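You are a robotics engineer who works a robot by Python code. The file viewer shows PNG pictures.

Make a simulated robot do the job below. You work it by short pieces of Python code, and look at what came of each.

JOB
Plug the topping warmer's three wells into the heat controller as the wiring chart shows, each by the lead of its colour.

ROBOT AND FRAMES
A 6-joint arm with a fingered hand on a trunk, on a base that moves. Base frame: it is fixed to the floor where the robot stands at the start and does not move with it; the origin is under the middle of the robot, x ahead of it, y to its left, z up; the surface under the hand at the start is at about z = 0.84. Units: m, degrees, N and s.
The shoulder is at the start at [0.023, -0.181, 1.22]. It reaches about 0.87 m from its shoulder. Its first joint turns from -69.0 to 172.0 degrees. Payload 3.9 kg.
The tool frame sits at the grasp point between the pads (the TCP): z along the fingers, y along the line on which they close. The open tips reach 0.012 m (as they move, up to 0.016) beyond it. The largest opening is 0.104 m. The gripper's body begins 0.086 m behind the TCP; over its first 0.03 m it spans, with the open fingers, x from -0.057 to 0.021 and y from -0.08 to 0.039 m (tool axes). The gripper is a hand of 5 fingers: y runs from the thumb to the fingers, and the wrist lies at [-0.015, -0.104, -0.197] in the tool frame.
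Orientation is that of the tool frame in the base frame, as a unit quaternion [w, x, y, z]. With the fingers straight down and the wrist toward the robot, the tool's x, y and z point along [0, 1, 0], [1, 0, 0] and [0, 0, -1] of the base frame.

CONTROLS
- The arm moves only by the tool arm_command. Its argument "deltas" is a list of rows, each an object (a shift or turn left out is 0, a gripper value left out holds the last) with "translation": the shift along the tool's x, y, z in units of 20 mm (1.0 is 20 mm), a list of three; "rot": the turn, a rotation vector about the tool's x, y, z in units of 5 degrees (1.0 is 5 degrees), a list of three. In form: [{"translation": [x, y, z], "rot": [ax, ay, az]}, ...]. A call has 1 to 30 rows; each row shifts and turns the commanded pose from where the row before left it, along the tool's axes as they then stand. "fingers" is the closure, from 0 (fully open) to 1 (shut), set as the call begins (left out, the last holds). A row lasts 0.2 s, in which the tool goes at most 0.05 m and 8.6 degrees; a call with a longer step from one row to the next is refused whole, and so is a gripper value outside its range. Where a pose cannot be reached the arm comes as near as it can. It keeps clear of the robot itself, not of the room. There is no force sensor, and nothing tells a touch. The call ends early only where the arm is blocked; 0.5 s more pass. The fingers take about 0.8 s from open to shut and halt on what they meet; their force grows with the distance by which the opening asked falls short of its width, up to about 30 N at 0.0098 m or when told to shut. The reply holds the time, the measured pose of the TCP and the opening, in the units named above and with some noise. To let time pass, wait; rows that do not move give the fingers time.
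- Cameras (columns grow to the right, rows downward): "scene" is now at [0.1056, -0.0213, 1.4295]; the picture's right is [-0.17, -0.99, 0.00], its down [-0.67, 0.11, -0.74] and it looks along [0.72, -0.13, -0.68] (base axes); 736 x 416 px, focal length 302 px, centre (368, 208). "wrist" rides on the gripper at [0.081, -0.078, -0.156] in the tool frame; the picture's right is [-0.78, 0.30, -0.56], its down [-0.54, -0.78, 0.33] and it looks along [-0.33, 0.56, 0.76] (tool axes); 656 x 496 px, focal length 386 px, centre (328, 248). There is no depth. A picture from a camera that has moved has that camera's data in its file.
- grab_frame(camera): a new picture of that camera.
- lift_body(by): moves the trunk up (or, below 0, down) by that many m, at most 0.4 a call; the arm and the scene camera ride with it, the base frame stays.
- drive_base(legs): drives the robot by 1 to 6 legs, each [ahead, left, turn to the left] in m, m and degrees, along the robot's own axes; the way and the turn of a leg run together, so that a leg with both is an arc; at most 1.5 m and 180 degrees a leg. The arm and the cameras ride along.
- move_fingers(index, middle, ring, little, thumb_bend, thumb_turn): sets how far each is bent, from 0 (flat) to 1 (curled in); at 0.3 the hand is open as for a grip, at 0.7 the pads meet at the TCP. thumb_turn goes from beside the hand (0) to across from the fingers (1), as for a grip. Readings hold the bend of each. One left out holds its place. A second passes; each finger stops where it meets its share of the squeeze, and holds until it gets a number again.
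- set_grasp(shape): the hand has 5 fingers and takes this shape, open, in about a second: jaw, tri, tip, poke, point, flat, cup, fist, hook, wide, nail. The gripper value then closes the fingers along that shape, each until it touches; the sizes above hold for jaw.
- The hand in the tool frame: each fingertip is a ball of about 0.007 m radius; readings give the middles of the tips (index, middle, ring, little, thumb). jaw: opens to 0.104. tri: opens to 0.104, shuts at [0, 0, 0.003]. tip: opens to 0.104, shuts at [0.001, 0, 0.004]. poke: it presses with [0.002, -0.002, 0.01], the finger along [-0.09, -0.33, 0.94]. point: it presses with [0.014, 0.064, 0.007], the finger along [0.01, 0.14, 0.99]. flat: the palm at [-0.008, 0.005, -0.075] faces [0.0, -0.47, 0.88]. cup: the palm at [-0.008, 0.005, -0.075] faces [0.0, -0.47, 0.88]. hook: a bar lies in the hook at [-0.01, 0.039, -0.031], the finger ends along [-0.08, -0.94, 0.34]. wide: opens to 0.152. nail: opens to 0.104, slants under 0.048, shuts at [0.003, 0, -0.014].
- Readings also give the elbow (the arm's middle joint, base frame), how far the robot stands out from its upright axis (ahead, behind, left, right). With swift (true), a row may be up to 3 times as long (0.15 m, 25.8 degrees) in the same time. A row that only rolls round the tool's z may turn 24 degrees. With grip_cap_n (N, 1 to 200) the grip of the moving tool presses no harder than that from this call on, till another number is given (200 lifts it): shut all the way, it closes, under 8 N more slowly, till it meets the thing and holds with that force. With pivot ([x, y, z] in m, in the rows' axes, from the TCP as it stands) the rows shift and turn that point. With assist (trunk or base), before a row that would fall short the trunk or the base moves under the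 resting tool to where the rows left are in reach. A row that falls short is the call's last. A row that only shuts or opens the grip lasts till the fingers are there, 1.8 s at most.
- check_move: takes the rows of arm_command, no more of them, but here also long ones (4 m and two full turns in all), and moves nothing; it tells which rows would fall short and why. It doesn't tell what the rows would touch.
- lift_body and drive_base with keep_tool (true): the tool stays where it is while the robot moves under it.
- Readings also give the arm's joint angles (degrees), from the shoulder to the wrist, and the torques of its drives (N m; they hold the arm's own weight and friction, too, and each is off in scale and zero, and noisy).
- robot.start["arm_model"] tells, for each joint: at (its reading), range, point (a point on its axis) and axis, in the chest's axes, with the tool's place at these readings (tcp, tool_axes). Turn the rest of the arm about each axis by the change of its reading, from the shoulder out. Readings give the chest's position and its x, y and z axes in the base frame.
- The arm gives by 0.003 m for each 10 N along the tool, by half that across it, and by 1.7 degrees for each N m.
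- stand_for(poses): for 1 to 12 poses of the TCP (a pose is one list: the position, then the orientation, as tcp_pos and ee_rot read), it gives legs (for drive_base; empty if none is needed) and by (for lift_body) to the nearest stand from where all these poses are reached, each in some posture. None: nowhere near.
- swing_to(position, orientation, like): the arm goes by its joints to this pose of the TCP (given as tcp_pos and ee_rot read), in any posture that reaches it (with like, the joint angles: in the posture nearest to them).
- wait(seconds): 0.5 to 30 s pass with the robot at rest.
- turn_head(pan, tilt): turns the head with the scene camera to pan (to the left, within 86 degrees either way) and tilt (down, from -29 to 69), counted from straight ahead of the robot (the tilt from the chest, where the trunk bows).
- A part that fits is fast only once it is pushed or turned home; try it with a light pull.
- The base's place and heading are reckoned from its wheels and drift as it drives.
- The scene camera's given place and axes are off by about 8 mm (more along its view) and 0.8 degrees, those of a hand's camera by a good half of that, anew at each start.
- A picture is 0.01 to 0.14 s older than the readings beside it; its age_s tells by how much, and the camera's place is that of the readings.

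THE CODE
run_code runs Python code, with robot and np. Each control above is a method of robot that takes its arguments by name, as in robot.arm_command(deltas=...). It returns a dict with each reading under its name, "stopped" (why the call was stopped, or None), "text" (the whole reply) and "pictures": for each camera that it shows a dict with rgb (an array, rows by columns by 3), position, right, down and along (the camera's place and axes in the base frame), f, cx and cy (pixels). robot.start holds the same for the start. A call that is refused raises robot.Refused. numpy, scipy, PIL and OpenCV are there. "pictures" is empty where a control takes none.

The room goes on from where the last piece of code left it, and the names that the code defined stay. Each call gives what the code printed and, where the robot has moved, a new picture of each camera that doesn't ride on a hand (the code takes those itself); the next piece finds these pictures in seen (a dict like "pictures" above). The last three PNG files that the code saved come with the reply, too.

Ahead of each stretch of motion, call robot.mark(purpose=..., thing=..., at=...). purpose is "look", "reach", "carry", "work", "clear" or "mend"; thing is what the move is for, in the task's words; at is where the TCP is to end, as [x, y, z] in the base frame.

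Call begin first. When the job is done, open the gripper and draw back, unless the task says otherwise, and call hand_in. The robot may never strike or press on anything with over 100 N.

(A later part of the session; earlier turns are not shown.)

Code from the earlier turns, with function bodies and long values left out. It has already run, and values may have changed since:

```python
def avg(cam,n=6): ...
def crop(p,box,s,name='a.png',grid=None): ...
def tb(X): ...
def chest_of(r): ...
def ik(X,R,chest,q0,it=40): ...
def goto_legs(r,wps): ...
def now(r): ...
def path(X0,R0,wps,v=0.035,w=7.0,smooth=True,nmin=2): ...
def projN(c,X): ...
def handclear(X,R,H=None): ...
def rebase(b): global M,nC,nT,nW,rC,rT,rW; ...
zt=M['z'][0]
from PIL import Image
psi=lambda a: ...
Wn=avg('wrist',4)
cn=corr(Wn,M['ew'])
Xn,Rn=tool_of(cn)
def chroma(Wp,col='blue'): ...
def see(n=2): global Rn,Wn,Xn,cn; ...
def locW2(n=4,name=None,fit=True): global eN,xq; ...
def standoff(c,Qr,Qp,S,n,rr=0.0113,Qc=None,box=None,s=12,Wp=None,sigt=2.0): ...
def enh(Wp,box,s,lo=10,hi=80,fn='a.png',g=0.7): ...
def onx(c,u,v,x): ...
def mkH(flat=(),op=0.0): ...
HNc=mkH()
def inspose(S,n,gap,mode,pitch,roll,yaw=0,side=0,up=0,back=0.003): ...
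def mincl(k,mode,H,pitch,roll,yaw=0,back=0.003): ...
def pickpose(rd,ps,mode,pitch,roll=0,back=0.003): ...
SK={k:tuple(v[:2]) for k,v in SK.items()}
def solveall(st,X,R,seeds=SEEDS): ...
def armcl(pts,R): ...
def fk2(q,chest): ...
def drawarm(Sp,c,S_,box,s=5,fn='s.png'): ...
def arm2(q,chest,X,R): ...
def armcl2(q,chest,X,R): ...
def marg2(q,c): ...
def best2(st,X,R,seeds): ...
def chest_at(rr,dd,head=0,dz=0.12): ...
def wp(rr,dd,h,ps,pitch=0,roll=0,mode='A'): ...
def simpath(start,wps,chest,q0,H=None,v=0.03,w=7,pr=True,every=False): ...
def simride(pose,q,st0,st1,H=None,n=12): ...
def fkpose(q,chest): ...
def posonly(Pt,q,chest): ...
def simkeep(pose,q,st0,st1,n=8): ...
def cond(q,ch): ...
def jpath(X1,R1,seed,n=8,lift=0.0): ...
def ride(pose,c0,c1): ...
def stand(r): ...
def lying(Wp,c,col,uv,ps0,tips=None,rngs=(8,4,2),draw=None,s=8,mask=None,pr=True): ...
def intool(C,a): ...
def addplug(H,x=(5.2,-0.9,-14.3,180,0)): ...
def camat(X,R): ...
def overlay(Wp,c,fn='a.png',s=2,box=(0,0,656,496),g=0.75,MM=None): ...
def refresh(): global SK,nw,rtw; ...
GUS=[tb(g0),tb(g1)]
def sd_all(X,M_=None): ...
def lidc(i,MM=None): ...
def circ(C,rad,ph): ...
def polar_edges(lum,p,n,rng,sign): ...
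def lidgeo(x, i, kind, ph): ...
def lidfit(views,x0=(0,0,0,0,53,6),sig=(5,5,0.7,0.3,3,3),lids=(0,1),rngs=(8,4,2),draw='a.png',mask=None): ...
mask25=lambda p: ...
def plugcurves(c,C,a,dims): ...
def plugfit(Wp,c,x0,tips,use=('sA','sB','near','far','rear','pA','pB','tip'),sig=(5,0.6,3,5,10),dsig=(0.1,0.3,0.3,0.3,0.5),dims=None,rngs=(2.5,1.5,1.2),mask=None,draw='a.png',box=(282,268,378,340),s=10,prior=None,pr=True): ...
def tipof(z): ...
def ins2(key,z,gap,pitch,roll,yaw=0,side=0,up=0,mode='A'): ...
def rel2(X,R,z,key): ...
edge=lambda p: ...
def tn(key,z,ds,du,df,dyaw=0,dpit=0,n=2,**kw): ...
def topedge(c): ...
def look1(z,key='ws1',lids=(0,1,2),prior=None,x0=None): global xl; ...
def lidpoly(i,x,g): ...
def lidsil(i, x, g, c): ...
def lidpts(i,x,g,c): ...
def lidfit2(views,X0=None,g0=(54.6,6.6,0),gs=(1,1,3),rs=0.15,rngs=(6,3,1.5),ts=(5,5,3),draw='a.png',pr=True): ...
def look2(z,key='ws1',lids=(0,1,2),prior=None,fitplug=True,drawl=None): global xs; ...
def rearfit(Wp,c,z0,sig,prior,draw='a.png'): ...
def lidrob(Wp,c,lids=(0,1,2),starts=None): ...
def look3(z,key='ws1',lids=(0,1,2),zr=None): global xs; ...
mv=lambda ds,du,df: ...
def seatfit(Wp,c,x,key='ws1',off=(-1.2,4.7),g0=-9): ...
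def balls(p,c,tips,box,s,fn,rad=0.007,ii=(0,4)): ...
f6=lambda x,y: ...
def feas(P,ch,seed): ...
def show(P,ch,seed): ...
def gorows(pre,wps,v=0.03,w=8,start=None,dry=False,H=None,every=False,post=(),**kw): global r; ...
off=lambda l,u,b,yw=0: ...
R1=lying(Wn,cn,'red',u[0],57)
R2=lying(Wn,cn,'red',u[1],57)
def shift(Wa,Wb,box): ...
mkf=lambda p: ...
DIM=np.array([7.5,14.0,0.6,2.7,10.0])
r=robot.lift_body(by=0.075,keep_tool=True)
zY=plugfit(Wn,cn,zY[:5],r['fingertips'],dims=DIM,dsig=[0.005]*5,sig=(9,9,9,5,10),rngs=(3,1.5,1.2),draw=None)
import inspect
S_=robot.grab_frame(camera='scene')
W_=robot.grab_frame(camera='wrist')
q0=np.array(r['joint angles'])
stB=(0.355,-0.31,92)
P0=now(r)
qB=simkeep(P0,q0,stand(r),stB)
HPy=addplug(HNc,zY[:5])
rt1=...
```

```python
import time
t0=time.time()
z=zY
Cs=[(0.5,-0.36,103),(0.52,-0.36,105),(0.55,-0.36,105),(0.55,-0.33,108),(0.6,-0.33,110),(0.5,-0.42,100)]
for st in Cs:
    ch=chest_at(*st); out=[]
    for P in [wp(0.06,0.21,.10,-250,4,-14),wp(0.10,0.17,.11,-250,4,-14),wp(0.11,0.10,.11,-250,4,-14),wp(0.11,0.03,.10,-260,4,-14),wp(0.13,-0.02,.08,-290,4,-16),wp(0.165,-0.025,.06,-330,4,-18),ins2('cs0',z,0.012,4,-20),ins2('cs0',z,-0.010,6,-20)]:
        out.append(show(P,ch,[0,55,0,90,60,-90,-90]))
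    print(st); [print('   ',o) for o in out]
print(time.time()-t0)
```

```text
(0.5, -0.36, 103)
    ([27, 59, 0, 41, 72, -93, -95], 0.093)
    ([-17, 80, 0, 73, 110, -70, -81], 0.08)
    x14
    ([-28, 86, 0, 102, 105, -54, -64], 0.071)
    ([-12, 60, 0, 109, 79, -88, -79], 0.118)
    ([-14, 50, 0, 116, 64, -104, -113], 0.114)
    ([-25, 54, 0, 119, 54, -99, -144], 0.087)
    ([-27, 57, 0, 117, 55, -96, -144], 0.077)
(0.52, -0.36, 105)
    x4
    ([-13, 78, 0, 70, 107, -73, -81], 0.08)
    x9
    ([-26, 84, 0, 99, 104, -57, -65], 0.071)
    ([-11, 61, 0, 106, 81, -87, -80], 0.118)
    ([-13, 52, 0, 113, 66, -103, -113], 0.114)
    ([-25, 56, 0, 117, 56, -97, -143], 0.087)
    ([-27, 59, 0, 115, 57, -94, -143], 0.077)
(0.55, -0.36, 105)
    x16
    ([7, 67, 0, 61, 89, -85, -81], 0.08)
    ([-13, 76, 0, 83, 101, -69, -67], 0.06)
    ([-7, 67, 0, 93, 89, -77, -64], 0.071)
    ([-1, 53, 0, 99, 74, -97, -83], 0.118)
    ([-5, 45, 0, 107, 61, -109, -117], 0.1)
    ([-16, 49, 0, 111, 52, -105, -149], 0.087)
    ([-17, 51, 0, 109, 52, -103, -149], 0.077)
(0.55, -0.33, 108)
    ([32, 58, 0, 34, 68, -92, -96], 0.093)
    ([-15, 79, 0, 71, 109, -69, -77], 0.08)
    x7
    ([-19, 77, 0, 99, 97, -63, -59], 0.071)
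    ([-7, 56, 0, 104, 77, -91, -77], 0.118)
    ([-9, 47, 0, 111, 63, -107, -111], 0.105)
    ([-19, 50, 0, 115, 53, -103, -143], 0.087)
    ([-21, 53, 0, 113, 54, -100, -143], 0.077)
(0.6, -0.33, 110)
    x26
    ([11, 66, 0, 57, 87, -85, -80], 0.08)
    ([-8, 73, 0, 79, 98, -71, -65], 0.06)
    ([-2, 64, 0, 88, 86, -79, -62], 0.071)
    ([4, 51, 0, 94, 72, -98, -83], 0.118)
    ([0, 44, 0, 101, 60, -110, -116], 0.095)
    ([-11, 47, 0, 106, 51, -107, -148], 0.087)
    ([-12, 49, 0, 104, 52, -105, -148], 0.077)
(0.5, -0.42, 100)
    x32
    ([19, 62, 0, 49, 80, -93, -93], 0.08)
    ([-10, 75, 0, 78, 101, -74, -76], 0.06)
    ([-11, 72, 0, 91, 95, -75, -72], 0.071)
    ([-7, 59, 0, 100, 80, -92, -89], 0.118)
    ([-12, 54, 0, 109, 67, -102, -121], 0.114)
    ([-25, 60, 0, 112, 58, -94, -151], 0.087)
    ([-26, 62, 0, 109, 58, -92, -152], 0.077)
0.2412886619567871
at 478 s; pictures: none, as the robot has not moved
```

```python
print([ (j.get('range')) for j in robot.start['arm_model']['joints']] if 'joints' in robot.start['arm_model'] else robot.start['arm_model'])
def hcl(P,H=None):
    h=handclear(*P,HPy if H is None else H); k=min(h,key=lambda k:h[k][1]); return h[k][1],k,h[k][0]
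chB=chest_at(*stB); 
for stC in [(0.52,-0.36,105),(0.55,-0.36,105)]:
  chC=chest_at(*stC); print('C',stC)
  for rd in [(0.07,0.21),(0.09,0.19),(0.10,0.15),(0.105,0.10),(0.105,0.05)]:
    L=[]
    for ps in range(-190,-291,-20):
        best=None
        for h in (0.06,0.075,0.09,0.105):
            for ro in (-25,-15,-5,5):
                P=wp(*rd,h,ps,4,ro); hc=hcl(P)
                if hc[0]<10: continue
                f=feas(P,chC,[0,55,0,90,70,-80,-70])
                if f is None: continue
                m=min(f[0],hc[0]/15)
                if best is None or m>best[0]: best=(round(m,2),h,ro,f[1].tolist(),hc, show(P,chB,[0,55,0,90,70,-80,-70])[0])
        print('  ',rd,ps,best)
```

```text
{'at': [36.23, 68.51, 0.0, 120.46, 69.45, -97.71, 28.31], 'range': [[-66.0, 170.0], [-23.0, 147.0], [0.0, 0.0], [2.0, 144.0], [-164.0, 164.0], [-115.0, 115.0], [-172.0, 172.0]], 'point': [[0.039, -0.1069, 0.0015], [0.039, -0.1766, 0.0017], [0.0605, -0.2691, -0.0272], [0.1348, -0.4848, -0.0772], [0.2093, -0.4628, -0.0119], [0.3524, -0.4194, 0.1428], [0.3876, -0.4196, 0.1005]], 'axis': [[-0.0002, -1.0, 0.0038], [-0.8062, -0.0021, -0.5917], [0.0, 0.0, 0.0], [-0.5506, -0.3634, 0.7515], [0.5851, 0.4741, 0.6579], [0.3643, -0.8785, 0.3091], [0.6394, -0.0054, -0.7688]], 'slides': [False, False, False, False, False, False, False], 'tcp': [0.4662, -0.4057, -0.0494], 'tool_axes': [[0.0003, 1.0, -0.0067], [0.9988, 0.0, 0.048], [0.048, -0.0067, -0.9988]]}
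C (0.52, -0.36, 105)
   (0.07, 0.21) -190 (1.4, 0.075, -25, [2, 65, 0, 59, 75, -70, -23], (21, 'little', 'warmer'), 'x')
   (0.07, 0.21) -210 (1.87, 0.06, -25, [13, 59, 0, 50, 69, -76, -49], (28, 'little', 'warmer'), [-39, 88, 0, 97, 93, -41, -24])
   (0.07, 0.21) -230 (2.13, 0.06, -25, [20, 57, 0, 45, 65, -82, -71], (32, 'thumb', 'warmer'), [-27, 77, 0, 96, 86, -58, -45])
   (0.07, 0.21) -250 (2.07, 0.09, -25, [18, 59, 0, 51, 67, -89, -86], (31, 'index', 'chart'), 'x')
   (0.07, 0.21) -270 (1.87, 0.075, -25, [22, 56, 0, 47, 60, -92, -107], (28, 'thumb', 'warmer'), [-21, 74, 0, 98, 84, -73, -82])
   (0.07, 0.21) -290 (1.8, 0.06, -25, [23, 53, 0, 46, 55, -94, -127], (27, 'flange', 'chart'), [-16, 66, 0, 97, 76, -82, -101])
   (0.09, 0.19) -190 (np.float64(1.06), 0.06, -25, [-12, 69, 0, 70, 82, -61, -16], (20, 'thumb', 'ctrl'), 'x')
   (0.09, 0.19) -210 (np.float64(1.4), 0.06, -25, [-5, 66, 0, 66, 80, -69, -39], (28, 'thumb', 'ctrl'), 'x')
   (0.09, 0.19) -230 (np.float64(1.68), 0.06, -25, [1, 63, 0, 63, 78, -76, -60], (37, 'thumb', 'ctrl'), 'x')
   (0.09, 0.19) -250 (np.float64(1.91), 0.06, -25, [5, 61, 0, 61, 74, -83, -80], (32, 'flange', 'chart'), [-42, 92, 0, 102, 97, -45, -61])
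   (0.09, 0.19) -270 (2.07, 0.06, -15, [20, 57, 0, 44, 72, -94, -111], (31, 'palm', 'chart'), [-25, 77, 0, 95, 99, -68, -90])
   (0.09, 0.19) -290 (np.float64(1.4), 0.06, -15, [25, 54, 0, 41, 62, -100, -130], (22, 'palm', 'chart'), [-18, 69, 0, 95, 89, -83, -105])
   (0.1, 0.15) -190 (np.float64(-1.03), 0.075, -25, [-40, 90, 0, 85, 101, -38, -4], (10, 'thumb', 'ctrl'), 'x')
   (0.1, 0.15) -210 (np.float64(0.77), 0.06, -25, [-18, 72, 0, 80, 85, -60, -27], (12, 'thumb', 'ctrl'), 'x')
   (0.1, 0.15) -230 (np.float64(1.16), 0.06, -25, [-12, 68, 0, 77, 83, -68, -49], (18, 'middle', 'chart'), 'x')
   (0.1, 0.15) -250 (1.47, 0.075, 5, [5, 65, 0, 48, 110, -86, -99], (22, 'thumb', 'ctrl'), [-48, 96, 0, 85, 159, -51, -115])
   (0.1, 0.15) -270 None
   (0.1, 0.15) -290 (np.float64(0.72), 0.105, -25, [-10, 73, 0, 84, 85, -83, -101], (14, 'palm', 'chart'), 'x')
   (0.105, 0.1) -190 None
   (0.105, 0.1) -210 None
   (0.105, 0.1) -230 None
   (0.105, 0.1) -250 (np.float64(0.28), 0.09, -25, [-20, 77, 0, 92, 89, -66, -56], (11, 'little', 'chart'), 'x')
   (0.105, 0.1) -270 (1.2, 0.075, -25, [-12, 68, 0, 90, 81, -78, -76], (18, 'palm', 'chart'), 'x')
   (0.105, 0.1) -290 (1.4, 0.06, -25, [-8, 62, 0, 89, 74, -86, -95], (21, 'index', 'ctrl'), [-28, 67, 0, 120, 69, -77, -81])
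   (0.105, 0.05) -190 None
   (0.105, 0.05) -210 (0.67, 0.06, -25, [-24, 72, 0, 99, 73, -57, -6], (10, 'palm', 'chart'), 'x')
   (0.105, 0.05) -230 (1.2, 0.06, -25, [-18, 67, 0, 97, 74, -66, -29], (18, 'thumb', 'ctrl'), [-35, 69, 0, 125, 60, -62, -14])
   (0.105, 0.05) -250 (np.float64(1.68), 0.06, -25, [-13, 63, 0, 96, 74, -75, -50], (26, 'pin', 'ctrl'), [-29, 62, 0, 124, 62, -73, -38])
   (0.105, 0.05) -270 (1.6, 0.06, -25, [-9, 60, 0, 95, 72, -83, -69], (24, 'pin', 'ctrl'), [-24, 56, 0, 124, 61, -84, -59])
   (0.105, 0.05) -290 (1.73, 0.075, -25, [-8, 61, 0, 98, 72, -88, -86], (26, 'pin', 'ctrl'), [-23, 56, 0, 127, 62, -91, -76])
C (0.55, -0.36, 105)
   (0.07, 0.21) -190 (1.93, 0.09, -25, [18, 59, 0, 50, 64, -77, -28], (29, 'little', 'warmer'), 'x')
   (0.07, 0.21) -210 (np.float64(2.17), 0.105, -25, [25, 58, 0, 46, 62, -83, -50], (37, 'palm', 'chart'), 'x')
   (0.07, 0.21) -230 (np.float64(1.62), 0.105, -25, [33, 55, 0, 38, 56, -88, -73], (27, 'palm', 'chart'), 'x')
   (0.07, 0.21) -250 (np.float64(1.04), 0.105, -25, [39, 53, 0, 32, 50, -92, -95], (24, 'index', 'chart'), 'x')
   (0.07, 0.21) -270 (np.float64(1.04), 0.105, -25, [40, 52, 0, 32, 46, -95, -114], (19, 'palm', 'chart'), 'x')
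   (0.07, 0.21) -290 (np.float64(0.88), 0.09, -25, [40, 50, 0, 31, 42, -96, -134], (14, 'palm', 'chart'), [-24, 79, 0, 101, 86, -74, -98])
   (0.09, 0.19) -190 (1.4, 0.075, -25, [2, 64, 0, 63, 73, -70, -19], (21, 'thumb', 'ctrl'), 'x')
   (0.09, 0.19) -210 (1.87, 0.06, -25, [12, 58, 0, 55, 68, -76, -45], (28, 'thumb', 'ctrl'), 'x')
   (0.09, 0.19) -230 (np.float64(2.4), 0.06, -25, [18, 56, 0, 50, 65, -82, -67], (37, 'thumb', 'ctrl'), 'x')
   (0.09, 0.19) -250 (2.13, 0.06, -25, [22, 54, 0, 47, 61, -87, -87], (32, 'flange', 'chart'), [-42, 92, 0, 102, 97, -45, -61])
   (0.09, 0.19) -270 (1.6, 0.06, -25, [23, 53, 0, 47, 58, -92, -106], (24, 'flange', 'chart'), [-31, 79, 0, 103, 86, -63, -78])
   (0.09, 0.19) -290 (1.07, 0.06, -25, [22, 52, 0, 50, 55, -95, -123], (16, 'palm', 'chart'), [-28, 75, 0, 104, 81, -71, -95])
   (0.1, 0.15) -190 (0.67, 0.075, -25, [-11, 69, 0, 78, 77, -63, -7], (10, 'thumb', 'ctrl'), 'x')
   (0.1, 0.15) -210 (0.87, 0.075, -25, [-4, 66, 0, 74, 77, -70, -30], (13, 'thumb', 'ctrl'), 'x')
   (0.1, 0.15) -230 (1.2, 0.06, -25, [3, 60, 0, 68, 73, -78, -53], (18, 'middle', 'chart'), 'x')
   (0.1, 0.15) -250 (1.47, 0.06, -5, [15, 59, 0, 48, 89, -86, -93], (22, 'thumb', 'ctrl'), 'x')
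   (0.1, 0.15) -270 None
   (0.1, 0.15) -290 (0.93, 0.105, -25, [6, 62, 0, 75, 72, -96, -105], (14, 'palm', 'chart'), 'x')
   (0.105, 0.1) -190 None
   (0.105, 0.1) -210 None
   (0.105, 0.1) -230 (np.float64(-0.19), 0.09, 5, [-27, 82, 0, 73, 140, -49, -82], (10, 'thumb', 'ctrl'), 'x')
   (0.105, 0.1) -250 (1.0, 0.105, -25, [-5, 67, 0, 86, 80, -81, -58], (15, 'little', 'chart'), 'x')
   (0.105, 0.1) -270 (np.float64(1.59), 0.105, -25, [-1, 64, 0, 86, 77, -88, -77], (24, 'pin', 'ctrl'), 'x')
   (0.105, 0.1) -290 (1.67, 0.105, -25, [1, 62, 0, 87, 74, -94, -95], (25, 'pin', 'ctrl'), 'x')
   (0.105, 0.05) -190 (0.67, 0.075, -25, [-17, 68, 0, 97, 67, -63, 14], (10, 'thumb', 'ctrl'), 'x')
   (0.105, 0.05) -210 (1.0, 0.09, -25, [-14, 69, 0, 97, 73, -67, -8], (15, 'thumb', 'ctrl'), 'x')
   (0.105, 0.05) -230 (1.4, 0.09, -25, [-8, 64, 0, 94, 73, -75, -31], (21, 'thumb', 'ctrl'), 'x')
   (0.105, 0.05) -250 (1.73, 0.09, -25, [-3, 61, 0, 93, 72, -83, -51], (26, 'pin', 'ctrl'), 'x')
   (0.105, 0.05) -270 (1.73, 0.105, -25, [-1, 60, 0, 94, 73, -90, -69], (26, 'pin', 'ctrl'), 'x')
   (0.105, 0.05) -290 (1.8, 0.105, -25, [1, 58, 0, 94, 70, -97, -88], (27, 'pin', 'ctrl'), [-28, 72, 0, 131, 71, -79, -69])
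at 478 s; pictures: none, as the robot has not moved
```

```python
print(GUS)
stC=(0.545,-0.36,105)
HO2=wp(0.07,0.212,.065,-262,4,-25)
rt1=[wp(-0.115,0.30,.065,-168,4,-14),wp(-0.08,0.247,.065,-205,4,-20),wp(-0.015,0.219,.065,-240,4,-24),HO2]
Pe,qe=simpath(P0,rt1,chest_at(*stB),qB,H=HPy,every=True)
qC=simkeep(HO2,qe,stB,stC)
rt2=[wp(0.098,0.175,.085,-250,4,-25),wp(0.108,0.12,.105,-256,4,-25),wp(0.11,0.05,.095,-266,4,-25),wp(0.128,-0.02,.072,-300,4,-24)]
rt3=[wp(0.165,-0.04,.06,-335,4,-22),ins2('cs0',zY,0.03,4,-20)]
Pe,qe=simpath(HO2,rt2+rt3,chest_at(*stC),qC,H=HPy,every=True)
print(SK['cs0'][0][2]-zt)
```

```text
[array([-0.0242,  0.1761]), array([-0.0291,  0.0575])]
0 [-0.138  0.351] 0.047 [ 33  42   0  38  28 -46  19] (0.049, 'chart', 'fore') (51, 'plug', 'table') 0.0
1 [-0.136  0.347] 0.047 [ 32  42   0  39  30 -47  16] (0.052, 'chart', 'fore') (51, 'plug', 'table') 0.0
2 [-0.132  0.339] 0.048 [ 32  43   0  41  34 -50  10] (0.057, 'chart', 'fore') (53, 'plug', 'table') 0.0
3 [-0.127  0.33 ] 0.05 [ 32  44   0  42  39 -54   2] (0.063, 'chart', 'fore') (54, 'index', 'table') 0.0
4 [-0.122  0.32 ] 0.051 [ 33  44   0  41  42 -58  -6] (0.068, 'chart', 'fore') (55, 'index', 'table') 0.0
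5 [-0.117  0.311] 0.052 [ 35  45   0  40  44 -61 -13] (0.071, 'chart', 'fore') (55, 'index', 'table') 0.0
6 [-0.111  0.301] 0.052 [ 37  44   0  38  46 -65 -21] (0.074, 'chart', 'fore') (55, 'index', 'table') 0.1
7 [-0.106  0.292] 0.052 [ 35  45   0  41  48 -68 -26] (0.073, 'chart', 'fore') (51, 'thumb', 'warmer') 0.0
8 [-0.1    0.282] 0.052 [ 34  45   0  43  49 -71 -31] (0.073, 'chart', 'fore') (46, 'thumb', 'warmer') 0.0
9 [-0.094  0.273] 0.052 [ 32  45   0  46  51 -74 -35] (0.072, 'chart', 'fore') (42, 'thumb', 'warmer') 0.0
10 [-0.088  0.264] 0.053 [ 31  45   0  49  52 -77 -40] (0.071, 'chart', 'fore') (38, 'thumb', 'warmer') 0.0
11 [-0.081  0.255] 0.053 [ 30  45   0  51  52 -80 -45] (0.07, 'chart', 'fore') (35, 'thumb', 'warmer') 0.0
12 [-0.074  0.248] 0.053 [ 28  45   0  54  53 -82 -49] (0.07, 'chart', 'fore') (33, 'thumb', 'warmer') 0.0
13 [-0.065  0.242] 0.053 [ 26  45   0  58  55 -85 -53] (0.071, 'chart', 'fore') (30, 'thumb', 'warmer') 0.0
14 [-0.054  0.237] 0.053 [ 23  46   0  62  56 -87 -57] (0.071, 'chart', 'fore') (26, 'thumb', 'warmer') 0.0
15 [-0.042  0.232] 0.053 [ 19  47   0  66  58 -88 -60] (0.071, 'chart', 'fore') (24, 'thumb', 'warmer') 0.0
16 [-0.028  0.228] 0.053 [ 15  49   0  71  60 -90 -64] (0.069, 'chart', 'j7') (25, 'thumb', 'warmer') 0.0
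17 [-0.012  0.224] 0.053 [ 11  50   0  76  63 -90 -67] (0.063, 'chart', 'j7') (16, 'index', 'chart') 0.0
18 [0.008 0.221] 0.053 [  4  54   0  82  67 -88 -70] (0.058, 'chart', 'j7') (12, 'index', 'chart') 0.0
19 [0.034 0.219] 0.053 [ -5  60   0  88  73 -84 -73] (0.054, 'chart', 'j7') (27, 'thumb', 'warmer') 0.1
20 [0.057 0.218] 0.053 [-14  67   0  93  79 -77 -75] (0.051, 'chart', 'j7') (26, 'thumb', 'warmer') 0.0
21 [0.069 0.218] 0.053 [-20  71   0  96  83 -72 -76] (0.05, 'chart', 'j7') (26, 'thumb', 'warmer') 0.0
n 22 err 0.1 arm (0.049, 'chart', 'fore', 0) hand (12, 'index', 'chart', 18) 
 qmin [-20.  42.   0.  38.  28. -90. -76.] qmax [ 37.  71.   0.  96.  83. -46.  19.] dq 9.0 end [-20.  71.   0.  96.  83. -72. -76.]
keep arm (0.046, 'chart', 'j7') end [  53.   48.    0.    9.   37.  -84. -118.] 8.9
0 [0.069 0.218] 0.053 [  48   49    0   15   40  -86 -115] (0.048, 'chart', 'j7') (26, 'thumb', 'warmer') 15.8
1 [0.077 0.21 ] 0.058 [  56   49    0    5   36  -81 -116] (0.048, 'chart', 'j7') (33, 'thumb', 'warmer') 0.0
2 [0.092 0.194] 0.067 [  67   49    0    2   29  -78 -114] (0.055, 'chart', 'j7') (25, 'palm', 'chart') 92.1
3 [0.101 0.17 ] 0.078 [  72   49    0    2   26  -80 -110] (0.058, 'chart', 'j7') (4, 'palm', 'chart') 123.7
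4 [0.105 0.142] 0.09 [  75   47    0    2   23  -83 -111] (0.062, 'chart', 'j7') (-1, 'palm', 'chart') 142.4
5 [0.108 0.114] 0.093 [  76   45    0    2   22  -86 -111] (0.062, 'chart', 'j7') (19, 'little', 'chart') 155.1
6 [0.108 0.082] 0.088 [  76   42    0    2   21  -87 -112] (0.063, 'chart', 'j7') (20, 'pin', 'ctrl') 164.4
7 [0.108 0.056] 0.083 [  76   39    0    2   21  -88 -113] (0.071, 'chart', 'j7') (20, 'pin', 'ctrl') 171.3
8 [0.112 0.037] 0.078 [  76   37    0    2   20  -89 -117] (0.08, 'chart', 'j7') (19, 'pin', 'ctrl') 176.5
9 [0.115 0.02 ] 0.073 [  75   35    0    2   20  -90 -122] (0.091, 'chart', 'j7') (27, 'pin', 'ctrl') 180.6
10 [0.118 0.006] 0.068 [  74   33    0    2   19  -91 -126] (0.102, 'chart', 'j7') (32, 'thumb', 'ctrl') 183.9
11 [ 0.121 -0.007] 0.064 [  74   31    0    2   18  -92 -131] (0.113, 'chart', 'j7') (39, 'thumb', 'ctrl') 186.3
12 [ 0.123 -0.016] 0.06 [  73   29    0    2   17  -93 -136] (0.122, 'chart', 'j7') (46, 'thumb', 'ctrl') 188.2
13 [ 0.128 -0.024] 0.057 [  73   28    0    2   16  -94 -141] (0.13, 'chart', 'j7') (52, 'thumb', 'ctrl') 189.9
14 [ 0.134 -0.031] 0.055 [  72   27    0    2   15  -95 -147] (0.137, 'chart', 'j7') (57, 'thumb', 'ctrl') 192.6
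15 [ 0.143 -0.037] 0.053 [  71   26    0    2   14  -96 -152] (0.142, 'chart', 'j7') (61, 'thumb', 'ctrl') 195.7
16 [ 0.151 -0.04 ] 0.051 [  71   26    0    2   13  -97 -158] (0.146, 'chart', 'j7') (63, 'pin', 'table') 198.6
17 [ 0.159 -0.04 ] 0.048 [  70   25    0    2   12  -98 -164] (0.146, 'ctrl', 'j7') (60, 'pin', 'table') 200.7
18 [ 0.165 -0.037] 0.045 [  69   25    0    2   11  -98 -171] (0.139, 'ctrl', 'j7') (55, 'plug', 'table') 201.4
19 [ 0.171 -0.032] 0.04 [  67   25    0    2    9  -98 -172] (0.13, 'ctrl', 'j7') (48, 'plug', 'table') 199.6
20 [ 0.177 -0.023] 0.035 [  66   24    0    2    7  -97 -172] (0.119, 'ctrl', 'j7') (40, 'plug', 'table') 198.7
21 [ 0.182 -0.015] 0.03 [  64   24    0    2    5  -96 -172] (0.109, 'ctrl', 'j7') (33, 'index', 'table') 199.1
22 [ 0.184 -0.01 ] 0.028 [  63   24    0    2    5  -96 -172] (0.104, 'ctrl', 'j7') (30, 'index', 'table') 199.7
n 23 err 201.4 arm (0.048, 'chart', 'j7', 0) hand (-1, 'palm', 'chart', 4) 
 qmin [  48.   24.    0.    2.    5.  -98. -172.] qmax [  76.   49.    0.   15.   40.  -78. -110.] dq 11.0 end [  63.   24.    0.    2.    5.  -96. -172.]
0.03812663723188414
at 478 s; pictures: none, as the robot has not moved
```

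```python
def evalpath(start,wps,ch,q,H,hs=0.015,v=0.035,w=8):
    XX,RR=path(start[0],start[1],wps,v=v,w=w)[:2]; ms=[]; q=np.array(q,float)
    for X,R in zip(XX,RR):
        q,e,_=ik(X,R,ch,q,30); c=armcl2(q,ch,X,R)[0]; h=min(v_[1] for v_ in handclear(X,R,H).values())
        ms.append(min(marg2(q,c),h/1000/hs,3)-max(0,e-0.5)/3)
    return np.array(ms),q
def soft(ms): return -np.log(np.mean(np.exp(-3*np.clip(ms,-5,3))))/3
def build(x):
    sC=(x[0],x[1],x[2]); W=x[3:].reshape(-1,5)
    P=[wp(w[0],w[1],w[2],w[3],4,w[4]) for w in W]
    return sC,P[:4],P[4:]+[ins2('cs0',zY,0.03,4,-20)]
def score(x):
    sC,a,b=build(x); m1,q=evalpath(P0,a,chB,qB,HPy); chC=chest_at(*sC)
    q,e,_=ik(*a[-1],chC,[15,58,0,50,66,-88,-95],60); m2,q=evalpath(a[-1],b,chC,q,HPy)
    f=[feas(ins2('cs0',zY,g,p,-20),chC,q) for g,p in ((0.0,4),(-0.012,7))]; m3=np.array([-3 if k is None else k[0] for k in f])
    ms=np.r_[m1,m2,m3,m3,m3]
    return soft(ms)-np.sum(((x-x0_)/sg_)**2)*0.0012,ms.min()
x0_=np.array([0.515,-0.36,105, -0.115,0.30,.065,-168,-14, -0.08,0.25,.065,-205,-20, -0.015,0.224,.065,-240,-24, 0.075,0.21,.065,-258,-25,
   0.103,0.172,.08,-255,-25, 0.112,0.115,.10,-262,-25, 0.112,0.05,.09,-270,-25, 0.128,-0.02,.07,-300,-24, 0.165,-0.04,.06,-335,-22])
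sg_=np.r_[0.012,0.008,2,np.tile([0.004,0.004,0.005,4,1.5],9)]
rng=np.random.default_rng(0); x=x0_.copy(); t0=time.time(); s=score(x); print(s,time.time()-t0); n=0
while time.time()-t0<50:
    y=x+sg_*rng.normal(size=len(x))*(rng.random(len(x))<0.15); y[7::5]=np.maximum(y[7::5],-28); s2=score(y); n+=1
    if s2[0]>s[0]: x,s=y,s2
print(n,s); print(x[:3].round(3)); print(x[3:].reshape(-1,5).round(3)); xo=x
```

```text
(np.float64(-4.218942957070225), np.float64(-5.043313386881818)) 0.14332222938537598
407 (np.float64(1.3555370158229698), np.float64(0.7333333333333333))
[  0.52   -0.376 104.151]
[[  -0.115    0.299    0.073 -167.457  -13.825]
 [  -0.086    0.252    0.067 -206.025  -19.348]
 [  -0.017    0.225    0.066 -229.552  -23.59 ]
 [   0.071    0.204    0.052 -259.372  -28.   ]
 [   0.111    0.181    0.078 -259.86   -23.283]
 [   0.114    0.113    0.081 -269.693  -25.346]
 [   0.099    0.055    0.087 -269.951  -26.264]
 [   0.126   -0.016    0.064 -298.598  -24.06 ]
 [   0.167   -0.033    0.066 -326.047  -24.91 ]]
at 478 s; pictures: none, as the robot has not moved
```

```python
t0=time.time()
while time.time()-t0<40:
    y=x+0.6*sg_*rng.normal(size=len(x))*(rng.random(len(x))<0.15); y[7::5]=np.maximum(y[7::5],-28); s2=score(y); n+=1
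    if s2[0]>s[0]: x,s=y,s2
print(n,s); print(x[:3].round(3)); print(x[3:].reshape(-1,5).round(3)); xo=x
stC,rt1,rt2=build(xo)
Pe,qe=simpath(P0,rt1,chB,qB,H=HPy,every=True)
qC=simkeep(rt1[-1],qe,stB,stC)
Pe,qe=simpath(rt1[-1],rt2,chest_at(*stC),qC,H=HPy,every=True)
```

```text
727 (np.float64(1.3987936718322211), np.float64(0.6666666666666667))
[  0.519  -0.376 104.151]
[[  -0.109    0.298    0.074 -162.693  -14.113]
 [  -0.084    0.248    0.067 -208.011  -19.348]
 [  -0.015    0.228    0.075 -234.017  -23.59 ]
 [   0.071    0.204    0.052 -262.034  -28.   ]
 [   0.11     0.179    0.077 -259.86   -24.092]
 [   0.113    0.117    0.08  -269.054  -27.732]
 [   0.1      0.055    0.085 -269.951  -27.296]
 [   0.128   -0.015    0.065 -298.664  -23.754]
 [   0.169   -0.029    0.067 -328.112  -24.096]]
0 [-0.138  0.351] 0.047 [ 33  42   0  38  28 -46  19] (0.049, 'chart', 'fore') (51, 'plug', 'table') 0.0
1 [-0.134  0.346] 0.049 [ 31  43   0  41  30 -48  17] (0.052, 'chart', 'fore') (53, 'plug', 'table') 0.0
2 [-0.127  0.335] 0.052 [ 29  44   0  46  35 -52  13] (0.06, 'chart', 'fore') (56, 'plug', 'table') 0.0
3 [-0.12   0.323] 0.056 [ 27  45   0  49  40 -57   7] (0.068, 'chart', 'fore') (60, 'camera', 'chart') 0.0
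4 [-0.113  0.311] 0.059 [ 27  46   0  50  43 -61   0] (0.075, 'chart', 'fore') (59, 'thumb', 'warmer') 0.0
5 [-0.107  0.301] 0.061 [ 29  46   0  49  46 -65  -7] (0.077, 'chart', 'fore') (54, 'thumb', 'warmer') 0.0
6 [-0.102  0.292] 0.061 [ 29  46   0  50  48 -68 -13] (0.079, 'chart', 'fore') (49, 'thumb', 'warmer') 0.0
7 [-0.099  0.285] 0.06 [ 29  46   0  50  50 -70 -20] (0.079, 'chart', 'fore') (45, 'thumb', 'warmer') 0.0
8 [-0.096  0.278] 0.059 [ 29  46   0  50  51 -72 -27] (0.078, 'chart', 'fore') (43, 'thumb', 'warmer') 0.0
9 [-0.093  0.271] 0.057 [ 30  46   0  49  52 -74 -33] (0.076, 'chart', 'fore') (41, 'thumb', 'warmer') 0.0
10 [-0.09   0.265] 0.056 [ 31  45   0  49  52 -77 -40] (0.074, 'chart', 'fore') (40, 'thumb', 'warmer') 0.0
11 [-0.086  0.259] 0.055 [ 32  45   0  49  52 -79 -46] (0.072, 'chart', 'fore') (39, 'thumb', 'warmer') 0.0
12 [-0.082  0.252] 0.055 [ 32  44   0  49  53 -82 -52] (0.07, 'chart', 'fore') (38, 'thumb', 'warmer') 0.0
13 [-0.072  0.246] 0.056 [ 29  45   0  54  54 -85 -55] (0.071, 'chart', 'fore') (33, 'thumb', 'warmer') 0.0
14 [-0.054  0.241] 0.059 [ 23  47   0  61  57 -87 -57] (0.078, 'chart', 'fore') (24, 'thumb', 'warmer') 0.0
15 [-0.033  0.237] 0.062 [ 17  50   0  69  61 -88 -59] (0.083, 'chart', 'fore') (19, 'thumb', 'warmer') 0.0
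16 [-0.013  0.233] 0.063 [ 11  52   0  75  65 -89 -62] (0.078, 'chart', 'j7') (21, 'thumb', 'warmer') 0.0
17 [0.005 0.228] 0.061 [  5  55   0  81  68 -87 -64] (0.068, 'chart', 'j7') (19, 'index', 'chart') 0.0
18 [0.025 0.223] 0.057 [ -2  59   0  87  70 -85 -67] (0.058, 'chart', 'j7') (25, 'index', 'chart') 0.0
19 [0.045 0.217] 0.05 [ -9  62   0  92  72 -81 -70] (0.046, 'chart', 'j7') (30, 'thumb', 'warmer') 0.0
20 [0.061 0.213] 0.044 [-15  64   0  96  73 -78 -72] (0.035, 'chart', 'j7') (29, 'palm', 'chart') 0.0
21 [0.07 0.21] 0.04 [-18  66   0  97  74 -76 -73] (0.03, 'chart', 'j7') (26, 'flange', 'chart') 0.0
n 22 err 0.0 arm (0.03, 'chart', 'j7', 21) hand (19, 'index', 'chart', 17) 
 qmin [-18.  42.   0.  38.  28. -89. -73.] qmax [ 33.  66.   0.  97.  74. -46.  19.] dq 7.0 end [-18.  66.   0.  97.  74. -76. -73.]
keep arm (0.03, 'chart', 'j7') end [  29.   51.    0.   37.   51.  -88. -105.] 0.1
0 [0.07 0.21] 0.04 [  29   51    0   37   51  -88 -105] (0.03, 'chart', 'j7') (26, 'flange', 'chart') 0.1
1 [0.081 0.207] 0.047 [ 19  55   0  48  60 -89 -99] (0.035, 'chart', 'j7') (29, 'flange', 'chart') 0.0
2 [0.1   0.197] 0.06 [  5  62   0  62  75 -85 -91] (0.045, 'chart', 'j7') (23, 'pin', 'ctrl') 0.0
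3 [0.111 0.177] 0.066 [ -6  68   0  72  84 -80 -85] (0.044, 'chart', 'j7') (13, 'pin', 'ctrl') 0.0
4 [0.112 0.149] 0.067 [-12  71   0  81  84 -77 -80] (0.034, 'chart', 'j7') (7, 'palm', 'chart') 0.0
5 [0.111 0.119] 0.069 [-14  70   0  89  81 -77 -76] (0.038, 'chart', 'j7') (14, 'pin', 'ctrl') 0.1
6 [0.103 0.09 ] 0.072 [-10  67   0  92  77 -81 -73] (0.05, 'chart', 'j7') (23, 'pin', 'ctrl') 0.0
7 [0.098 0.064] 0.074 [ -8  63   0  95  73 -85 -70] (0.067, 'chart', 'j7') (30, 'pin', 'ctrl') 0.0
8 [0.103 0.043] 0.071 [ -9  62   0  99  72 -86 -72] (0.085, 'chart', 'j7') (25, 'pin', 'ctrl') 0.0
9 [0.109 0.024] 0.065 [ -9  59   0 102  70 -88 -76] (0.101, 'chart', 'j7') (27, 'pin', 'ctrl') 0.0
10 [0.116 0.006] 0.058 [ -9  56   0 104  68 -91 -81] (0.115, 'chart', 'j7') (35, 'thumb', 'ctrl') 0.0
11 [ 0.121 -0.007] 0.053 [ -9  54   0 106  66 -93 -86] (0.118, 'ctrl', 'j7') (40, 'thumb', 'ctrl') 0.0
12 [ 0.127 -0.015] 0.053 [ -9  53   0 108  65 -95 -91] (0.12, 'ctrl', 'j7') (44, 'thumb', 'ctrl') 0.0
13 [ 0.135 -0.021] 0.053 [-11  53   0 111  64 -96 -95] (0.122, 'ctrl', 'j7') (46, 'thumb', 'ctrl') 0.0
14 [ 0.146 -0.026] 0.054 [-14  54   0 114  64 -96 -99] (0.123, 'ctrl', 'j7') (48, 'thumb', 'ctrl') 0.0
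15 [ 0.156 -0.028] 0.055 [ -17   56    0  116   64  -95 -103] (0.125, 'ctrl', 'j7') (49, 'thumb', 'ctrl') 0.0
16 [ 0.164 -0.028] 0.055 [ -20   57    0  118   64  -95 -108] (0.126, 'ctrl', 'j7') (50, 'thumb', 'ctrl') 0.0
17 [ 0.169 -0.026] 0.054 [ -21   58    0  119   63  -95 -114] (0.124, 'ctrl', 'j7') (50, 'thumb', 'ctrl') 0.0
18 [ 0.174 -0.024] 0.05 [ -22   57    0  119   62  -97 -121] (0.121, 'ctrl', 'j7') (49, 'pin', 'ctrl') 0.0
19 [ 0.179 -0.021] 0.044 [ -22   56    0  119   60  -98 -128] (0.115, 'ctrl', 'j7') (45, 'pin', 'ctrl') 0.0
20 [ 0.182 -0.017] 0.037 [ -23   54    0  118   57  -99 -135] (0.108, 'ctrl', 'j7') (40, 'pin', 'ctrl') 0.0
21 [ 0.184 -0.013] 0.031 [ -23   53    0  117   55 -100 -142] (0.101, 'ctrl', 'j7') (34, 'index', 'table') 0.0
22 [ 0.184 -0.01 ] 0.028 [ -23   53    0  117   54 -101 -145] (0.097, 'ctrl', 'j7') (30, 'index', 'table') 0.0
n 23 err 0.1 arm (0.03, 'chart', 'j7', 0) hand (7, 'palm', 'chart', 4) 
 qmin [ -23.   51.    0.   37.   51. -101. -145.] qmax [ 29.  71.   0. 119.  84. -77. -70.] dq 14.0 end [ -23.   53.    0.  117.   54. -101. -145.]
at 478 s; pictures: none, as the robot has not moved
```

```python
see(4)
def redsee():
    out=[]
    for (C,a) in (R1,R2):
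        u=projN(cn,C[None])[0]; out.append(lying(Wn,cn,'r',u,psi(a),rngs=(10,6,3,2)))
    return out
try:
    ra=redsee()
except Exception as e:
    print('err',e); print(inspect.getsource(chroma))
print(tb(R1[0]),tb(R2[0]))
```

```text
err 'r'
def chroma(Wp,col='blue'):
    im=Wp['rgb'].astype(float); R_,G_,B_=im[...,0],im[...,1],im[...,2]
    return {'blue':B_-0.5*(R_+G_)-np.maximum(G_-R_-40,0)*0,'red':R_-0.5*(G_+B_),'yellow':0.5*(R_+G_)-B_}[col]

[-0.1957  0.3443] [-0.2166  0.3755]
at 478 s; pictures: none, as the robot has not moved
```

```python
def redsee():
    out=[]
    for (C,a) in (R1,R2):
        u=projN(cn,C[None])[0]; out.append(lying(Wn,cn,'red',u,psi(a),rngs=(10,6,3,2)))
    return out
ra=redsee()
Xa=Xn.copy()
legs,_=goto_legs(r,[stB]); print(legs)
robot.mark(purpose='carry',thing='yellow lead, free plug, to the 100 F socket',at=[float(v) for v in now(r)[0]])
r=robot.drive_base(legs=legs,keep_tool=True); print(r['text'])
see(4); print(stand(r)); rb=redsee(); print([(b[0]-a[0]).round(4) for a,b in zip(ra,rb)], (Xn-Xa).round(4))
overlay(Wn,cn,'a.png',2)
```

```text
red tb [-0.1957  0.3474] psi 57.2 n 72 rms 0.38
red tb [-0.2159  0.3788] psi 57.2 n 66 rms 0.34
[[-0.2818894878871789, -0.04005671711460499, 16.832102124554012]]
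time_s: 484.1
tcp_pos: [0.5466, -0.3187, 0.8864]
ee_rot: [0.001, 0.867, -0.497, 0.037]
opening: 0.0081
shape: nail
bend: [0.74, 1.0, 1.0, 1.0, 0.5, 1.0]
fingertips: [[0.0024, 0.0096, -0.0135], [-0.009, -0.0018, -0.059], [-0.0251, -0.0039, -0.0644], [-0.0385, -0.0044, -0.0696], [0.002, -0.0137, -0.0152]]
joint angles: [31.4, 41.7, 0.0, 41.3, 26.6, -47.7, 21.0]
joint torques: [10.4, 12.81, 0.12, 4.31, -1.1, 0.62, 0.04]
elbow: [0.8839, -0.0844, 1.1471]
trunk travel left (down, up): [-0.445, 0.012]
robot x, y, heading: [1.3114, -0.0198, -103.3]
stands out: [0.514, 0.309, 0.284, 0.741]
chest position: [1.3138, 0.0121, 1.3415]
chest axes: [[-0.23, -0.9732, -0.0012], [0.9732, -0.23, 0.0047], [-0.0049, -0.0001, 1.0]]
head pan, tilt: [-68.0, 45.0]
(np.float64(0.359), np.float64(-0.308), np.float64(91.8))
red tb [-0.1985  0.3425] psi 57.0 n 72 rms 0.31
red tb [-0.2191  0.3741] psi 56.8 n 65 rms 0.35
[array([ 0.004, -0.004,  0.   ]), array([ 0.0037, -0.0043,  0.    ])] [ 0.003   0.009  -0.0001]
at 484 s; pictures: scene, a.png
```

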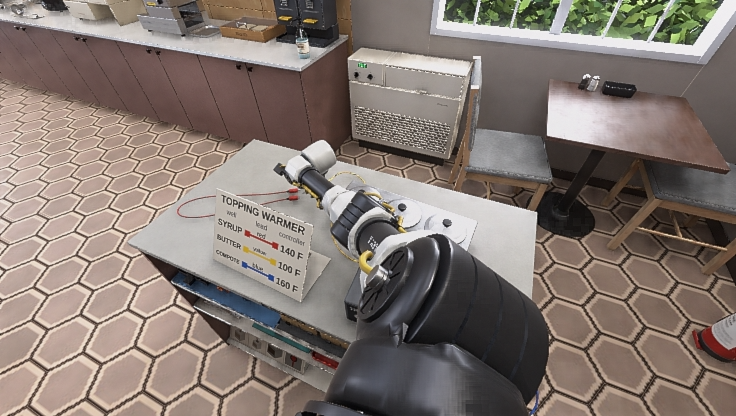

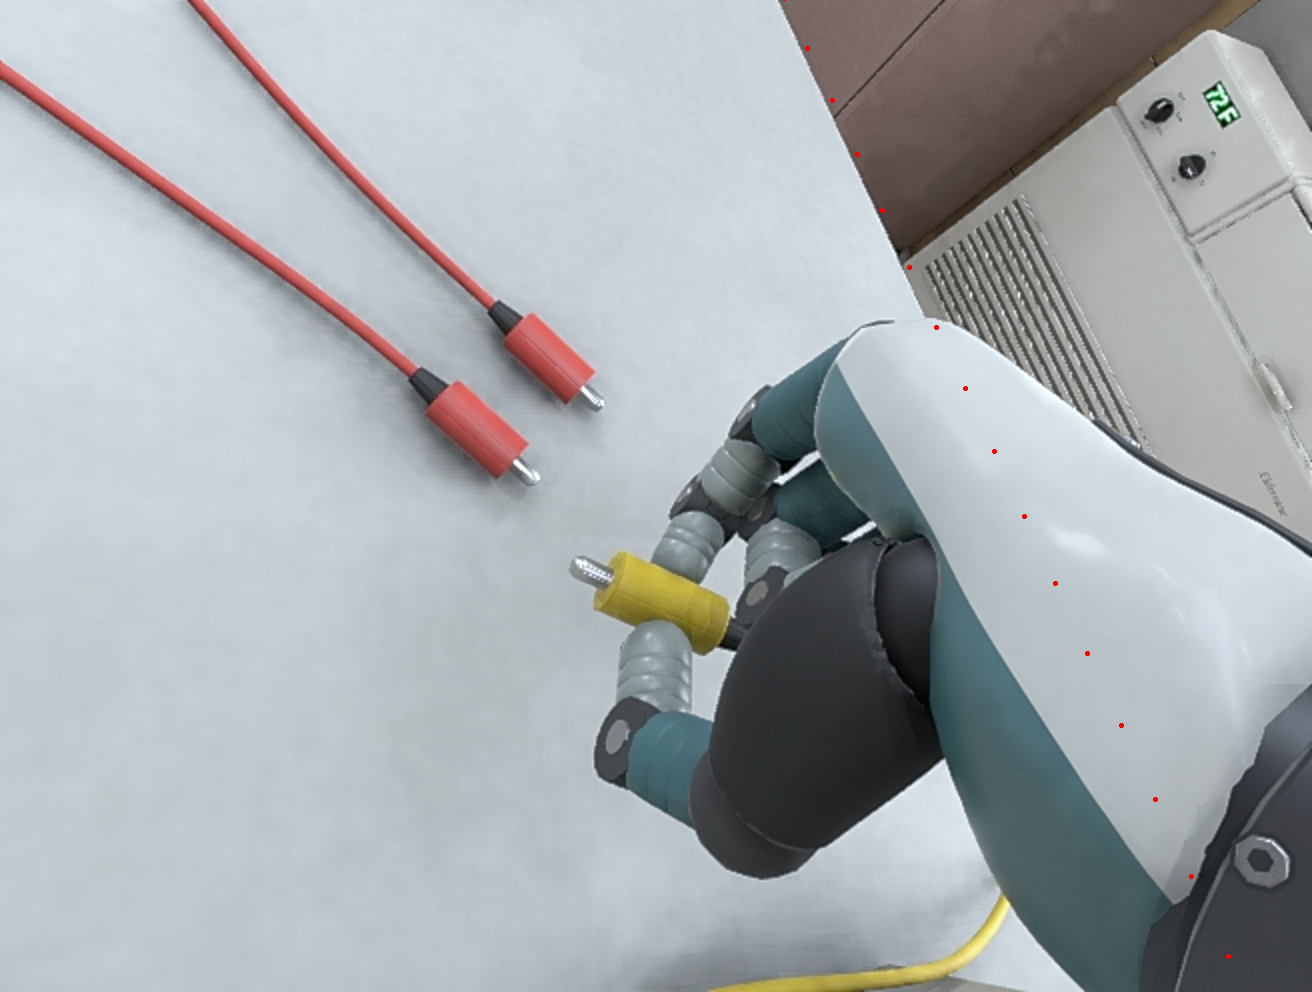

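```python
Sc=avg('scene',5); crop(Sc,(250,130,430,300),6,'s.png')
zY2=plugfit(Wn,cn,zY[:5],r['fingertips'],dims=DIM,dsig=[.005]*5,sig=(9,9,9,5,10),rngs=(4,2.5,1.5,1.2))
```

```text
x [  3.4    0.29 -12.46 185.17   5.96] dims [ 7.5 14.   0.6  2.7 10. ] sd [0.18 0.2  0.34 0.27 0.48] rms 0.29 tip [ 27.2  -1.9 -10. ]
at 484 s; pictures: s.png, a.png
```

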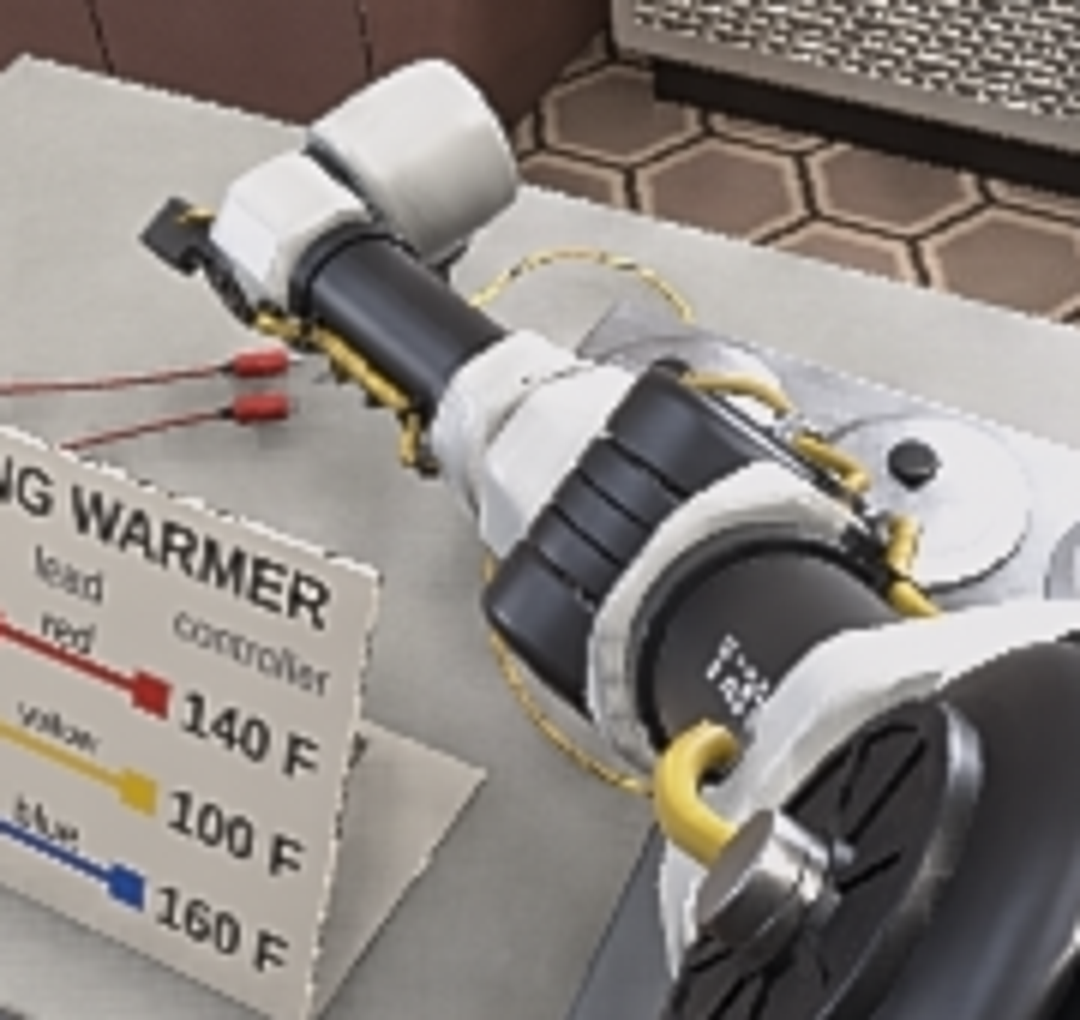

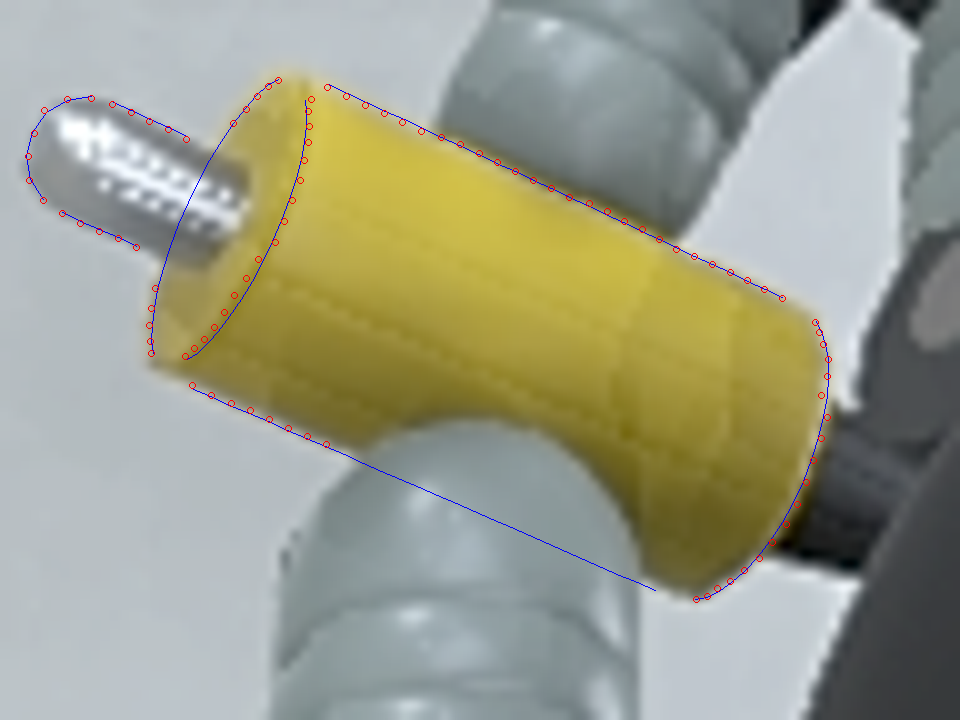

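```python
dv=np.mean([b[0]-m[0] for b,m in zip(rb,(R1,R2))],0); print(dv.round(4))
rebase(np.array([-dv[0],-dv[1],0])); refresh(); R1,R2=rb
print(tb(R1[0]),tb(R2[0]))
zY=zY2; HPy=addplug(HNc,zY[:5])
stC,rt1,rt2=build(xo)
Pe,qe=simpath(now(r),rt1,chest_of(r),r['joint angles'],H=HPy)
robot.mark(purpose='carry',thing='yellow lead, free plug, to the 100 F socket',at=[float(v) for v in rt1[2][0]])
gorows([],rt1[:3],v=0.022,w=7,H=HPy)
print(r['text'])
see(4); overlay(Wn,cn,'a.png',2); Sc=avg('scene',4); crop(Sc,(250,130,430,300),6,'s.png')
```

```text
[ 0.0009 -0.003   0.    ]
[-0.1959  0.3441] [-0.2165  0.3757]
n 22 err 0.0 arm (0.03, 'chart', 'j7', 21) hand (19, 'index', 'chart', 17) 
 qmin [-12.  41.   0.  37.  27. -91. -75.] qmax [ 37.  61.   0.  96.  70. -46.  19.] dq 8.0 end [-12.  61.   0.  96.  70. -82. -75.]
n 17 err 0.0 arm (0.051, 'chart', 'fore', 0) hand (20, 'thumb', 'warmer', 15) 
 qmin [ 15.  41.   0.  37.  27. -91. -63.] qmax [ 37.  49.   0.  72.  61. -46.  19.] dq 8.0
{'stopped': None, 'time_s': 488.7, 'tcp_pos': [0.6938, -0.2426, 0.9077], 'ee_rot': [-0.204, 0.925, 0.32, -0.034], 'opening': 0.0081, 'bend': [0.74, 1.0, 1.0, 1.0, 0.5, 1.0], 'joint angles': [14.4, 50.1, 0.0, 74.7, 61.6, -91.3, -61.3], 'joint torques': [8.07, 14.48, 0.11, 3.34, -0.45, 0.18, 0.0], 'chest position': [1.3127, 0.0131, 1.342]}
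!! ["joints allow a turn about the tool's z of: [210.0, -40.0]"]
 err mm [ 1.6 -0.1  2.3] deg [ 0.07 -0.22  0.01]
time_s: 488.7
tcp_pos: [0.6938, -0.2426, 0.9077]
ee_rot: [-0.204, 0.925, 0.32, -0.034]
opening: 0.0081
shape: nail
bend: [0.74, 1.0, 1.0, 1.0, 0.5, 1.0]
fingertips: [[0.0024, 0.0096, -0.0135], [-0.009, -0.0018, -0.059], [-0.0251, -0.0039, -0.0644], [-0.0385, -0.0044, -0.0696], [0.0028, -0.0142, -0.0155]]
joint angles: [14.4, 50.1, 0.0, 74.7, 61.6, -91.3, -61.3]
joint torques: [8.07, 14.48, 0.11, 3.34, -0.45, 0.18, 0.0]
elbow: [0.8693, -0.0082, 1.1442]
joints allow a turn about the tool's z of: [210.0, -40.0]
trunk travel left (down, up): [-0.445, 0.012]
robot x, y, heading: [1.3113, -0.0199, -103.3]
stands out: [0.448, 0.309, 0.284, 0.629]
chest position: [1.3127, 0.0131, 1.342]
chest axes: [[-0.2301, -0.9732, -0.0012], [0.9732, -0.2301, 0.0042], [-0.0043, -0.0002, 1.0]]
head pan, tilt: [-68.0, 45.0]
at 489 s; pictures: scene, a.png, s.png
```

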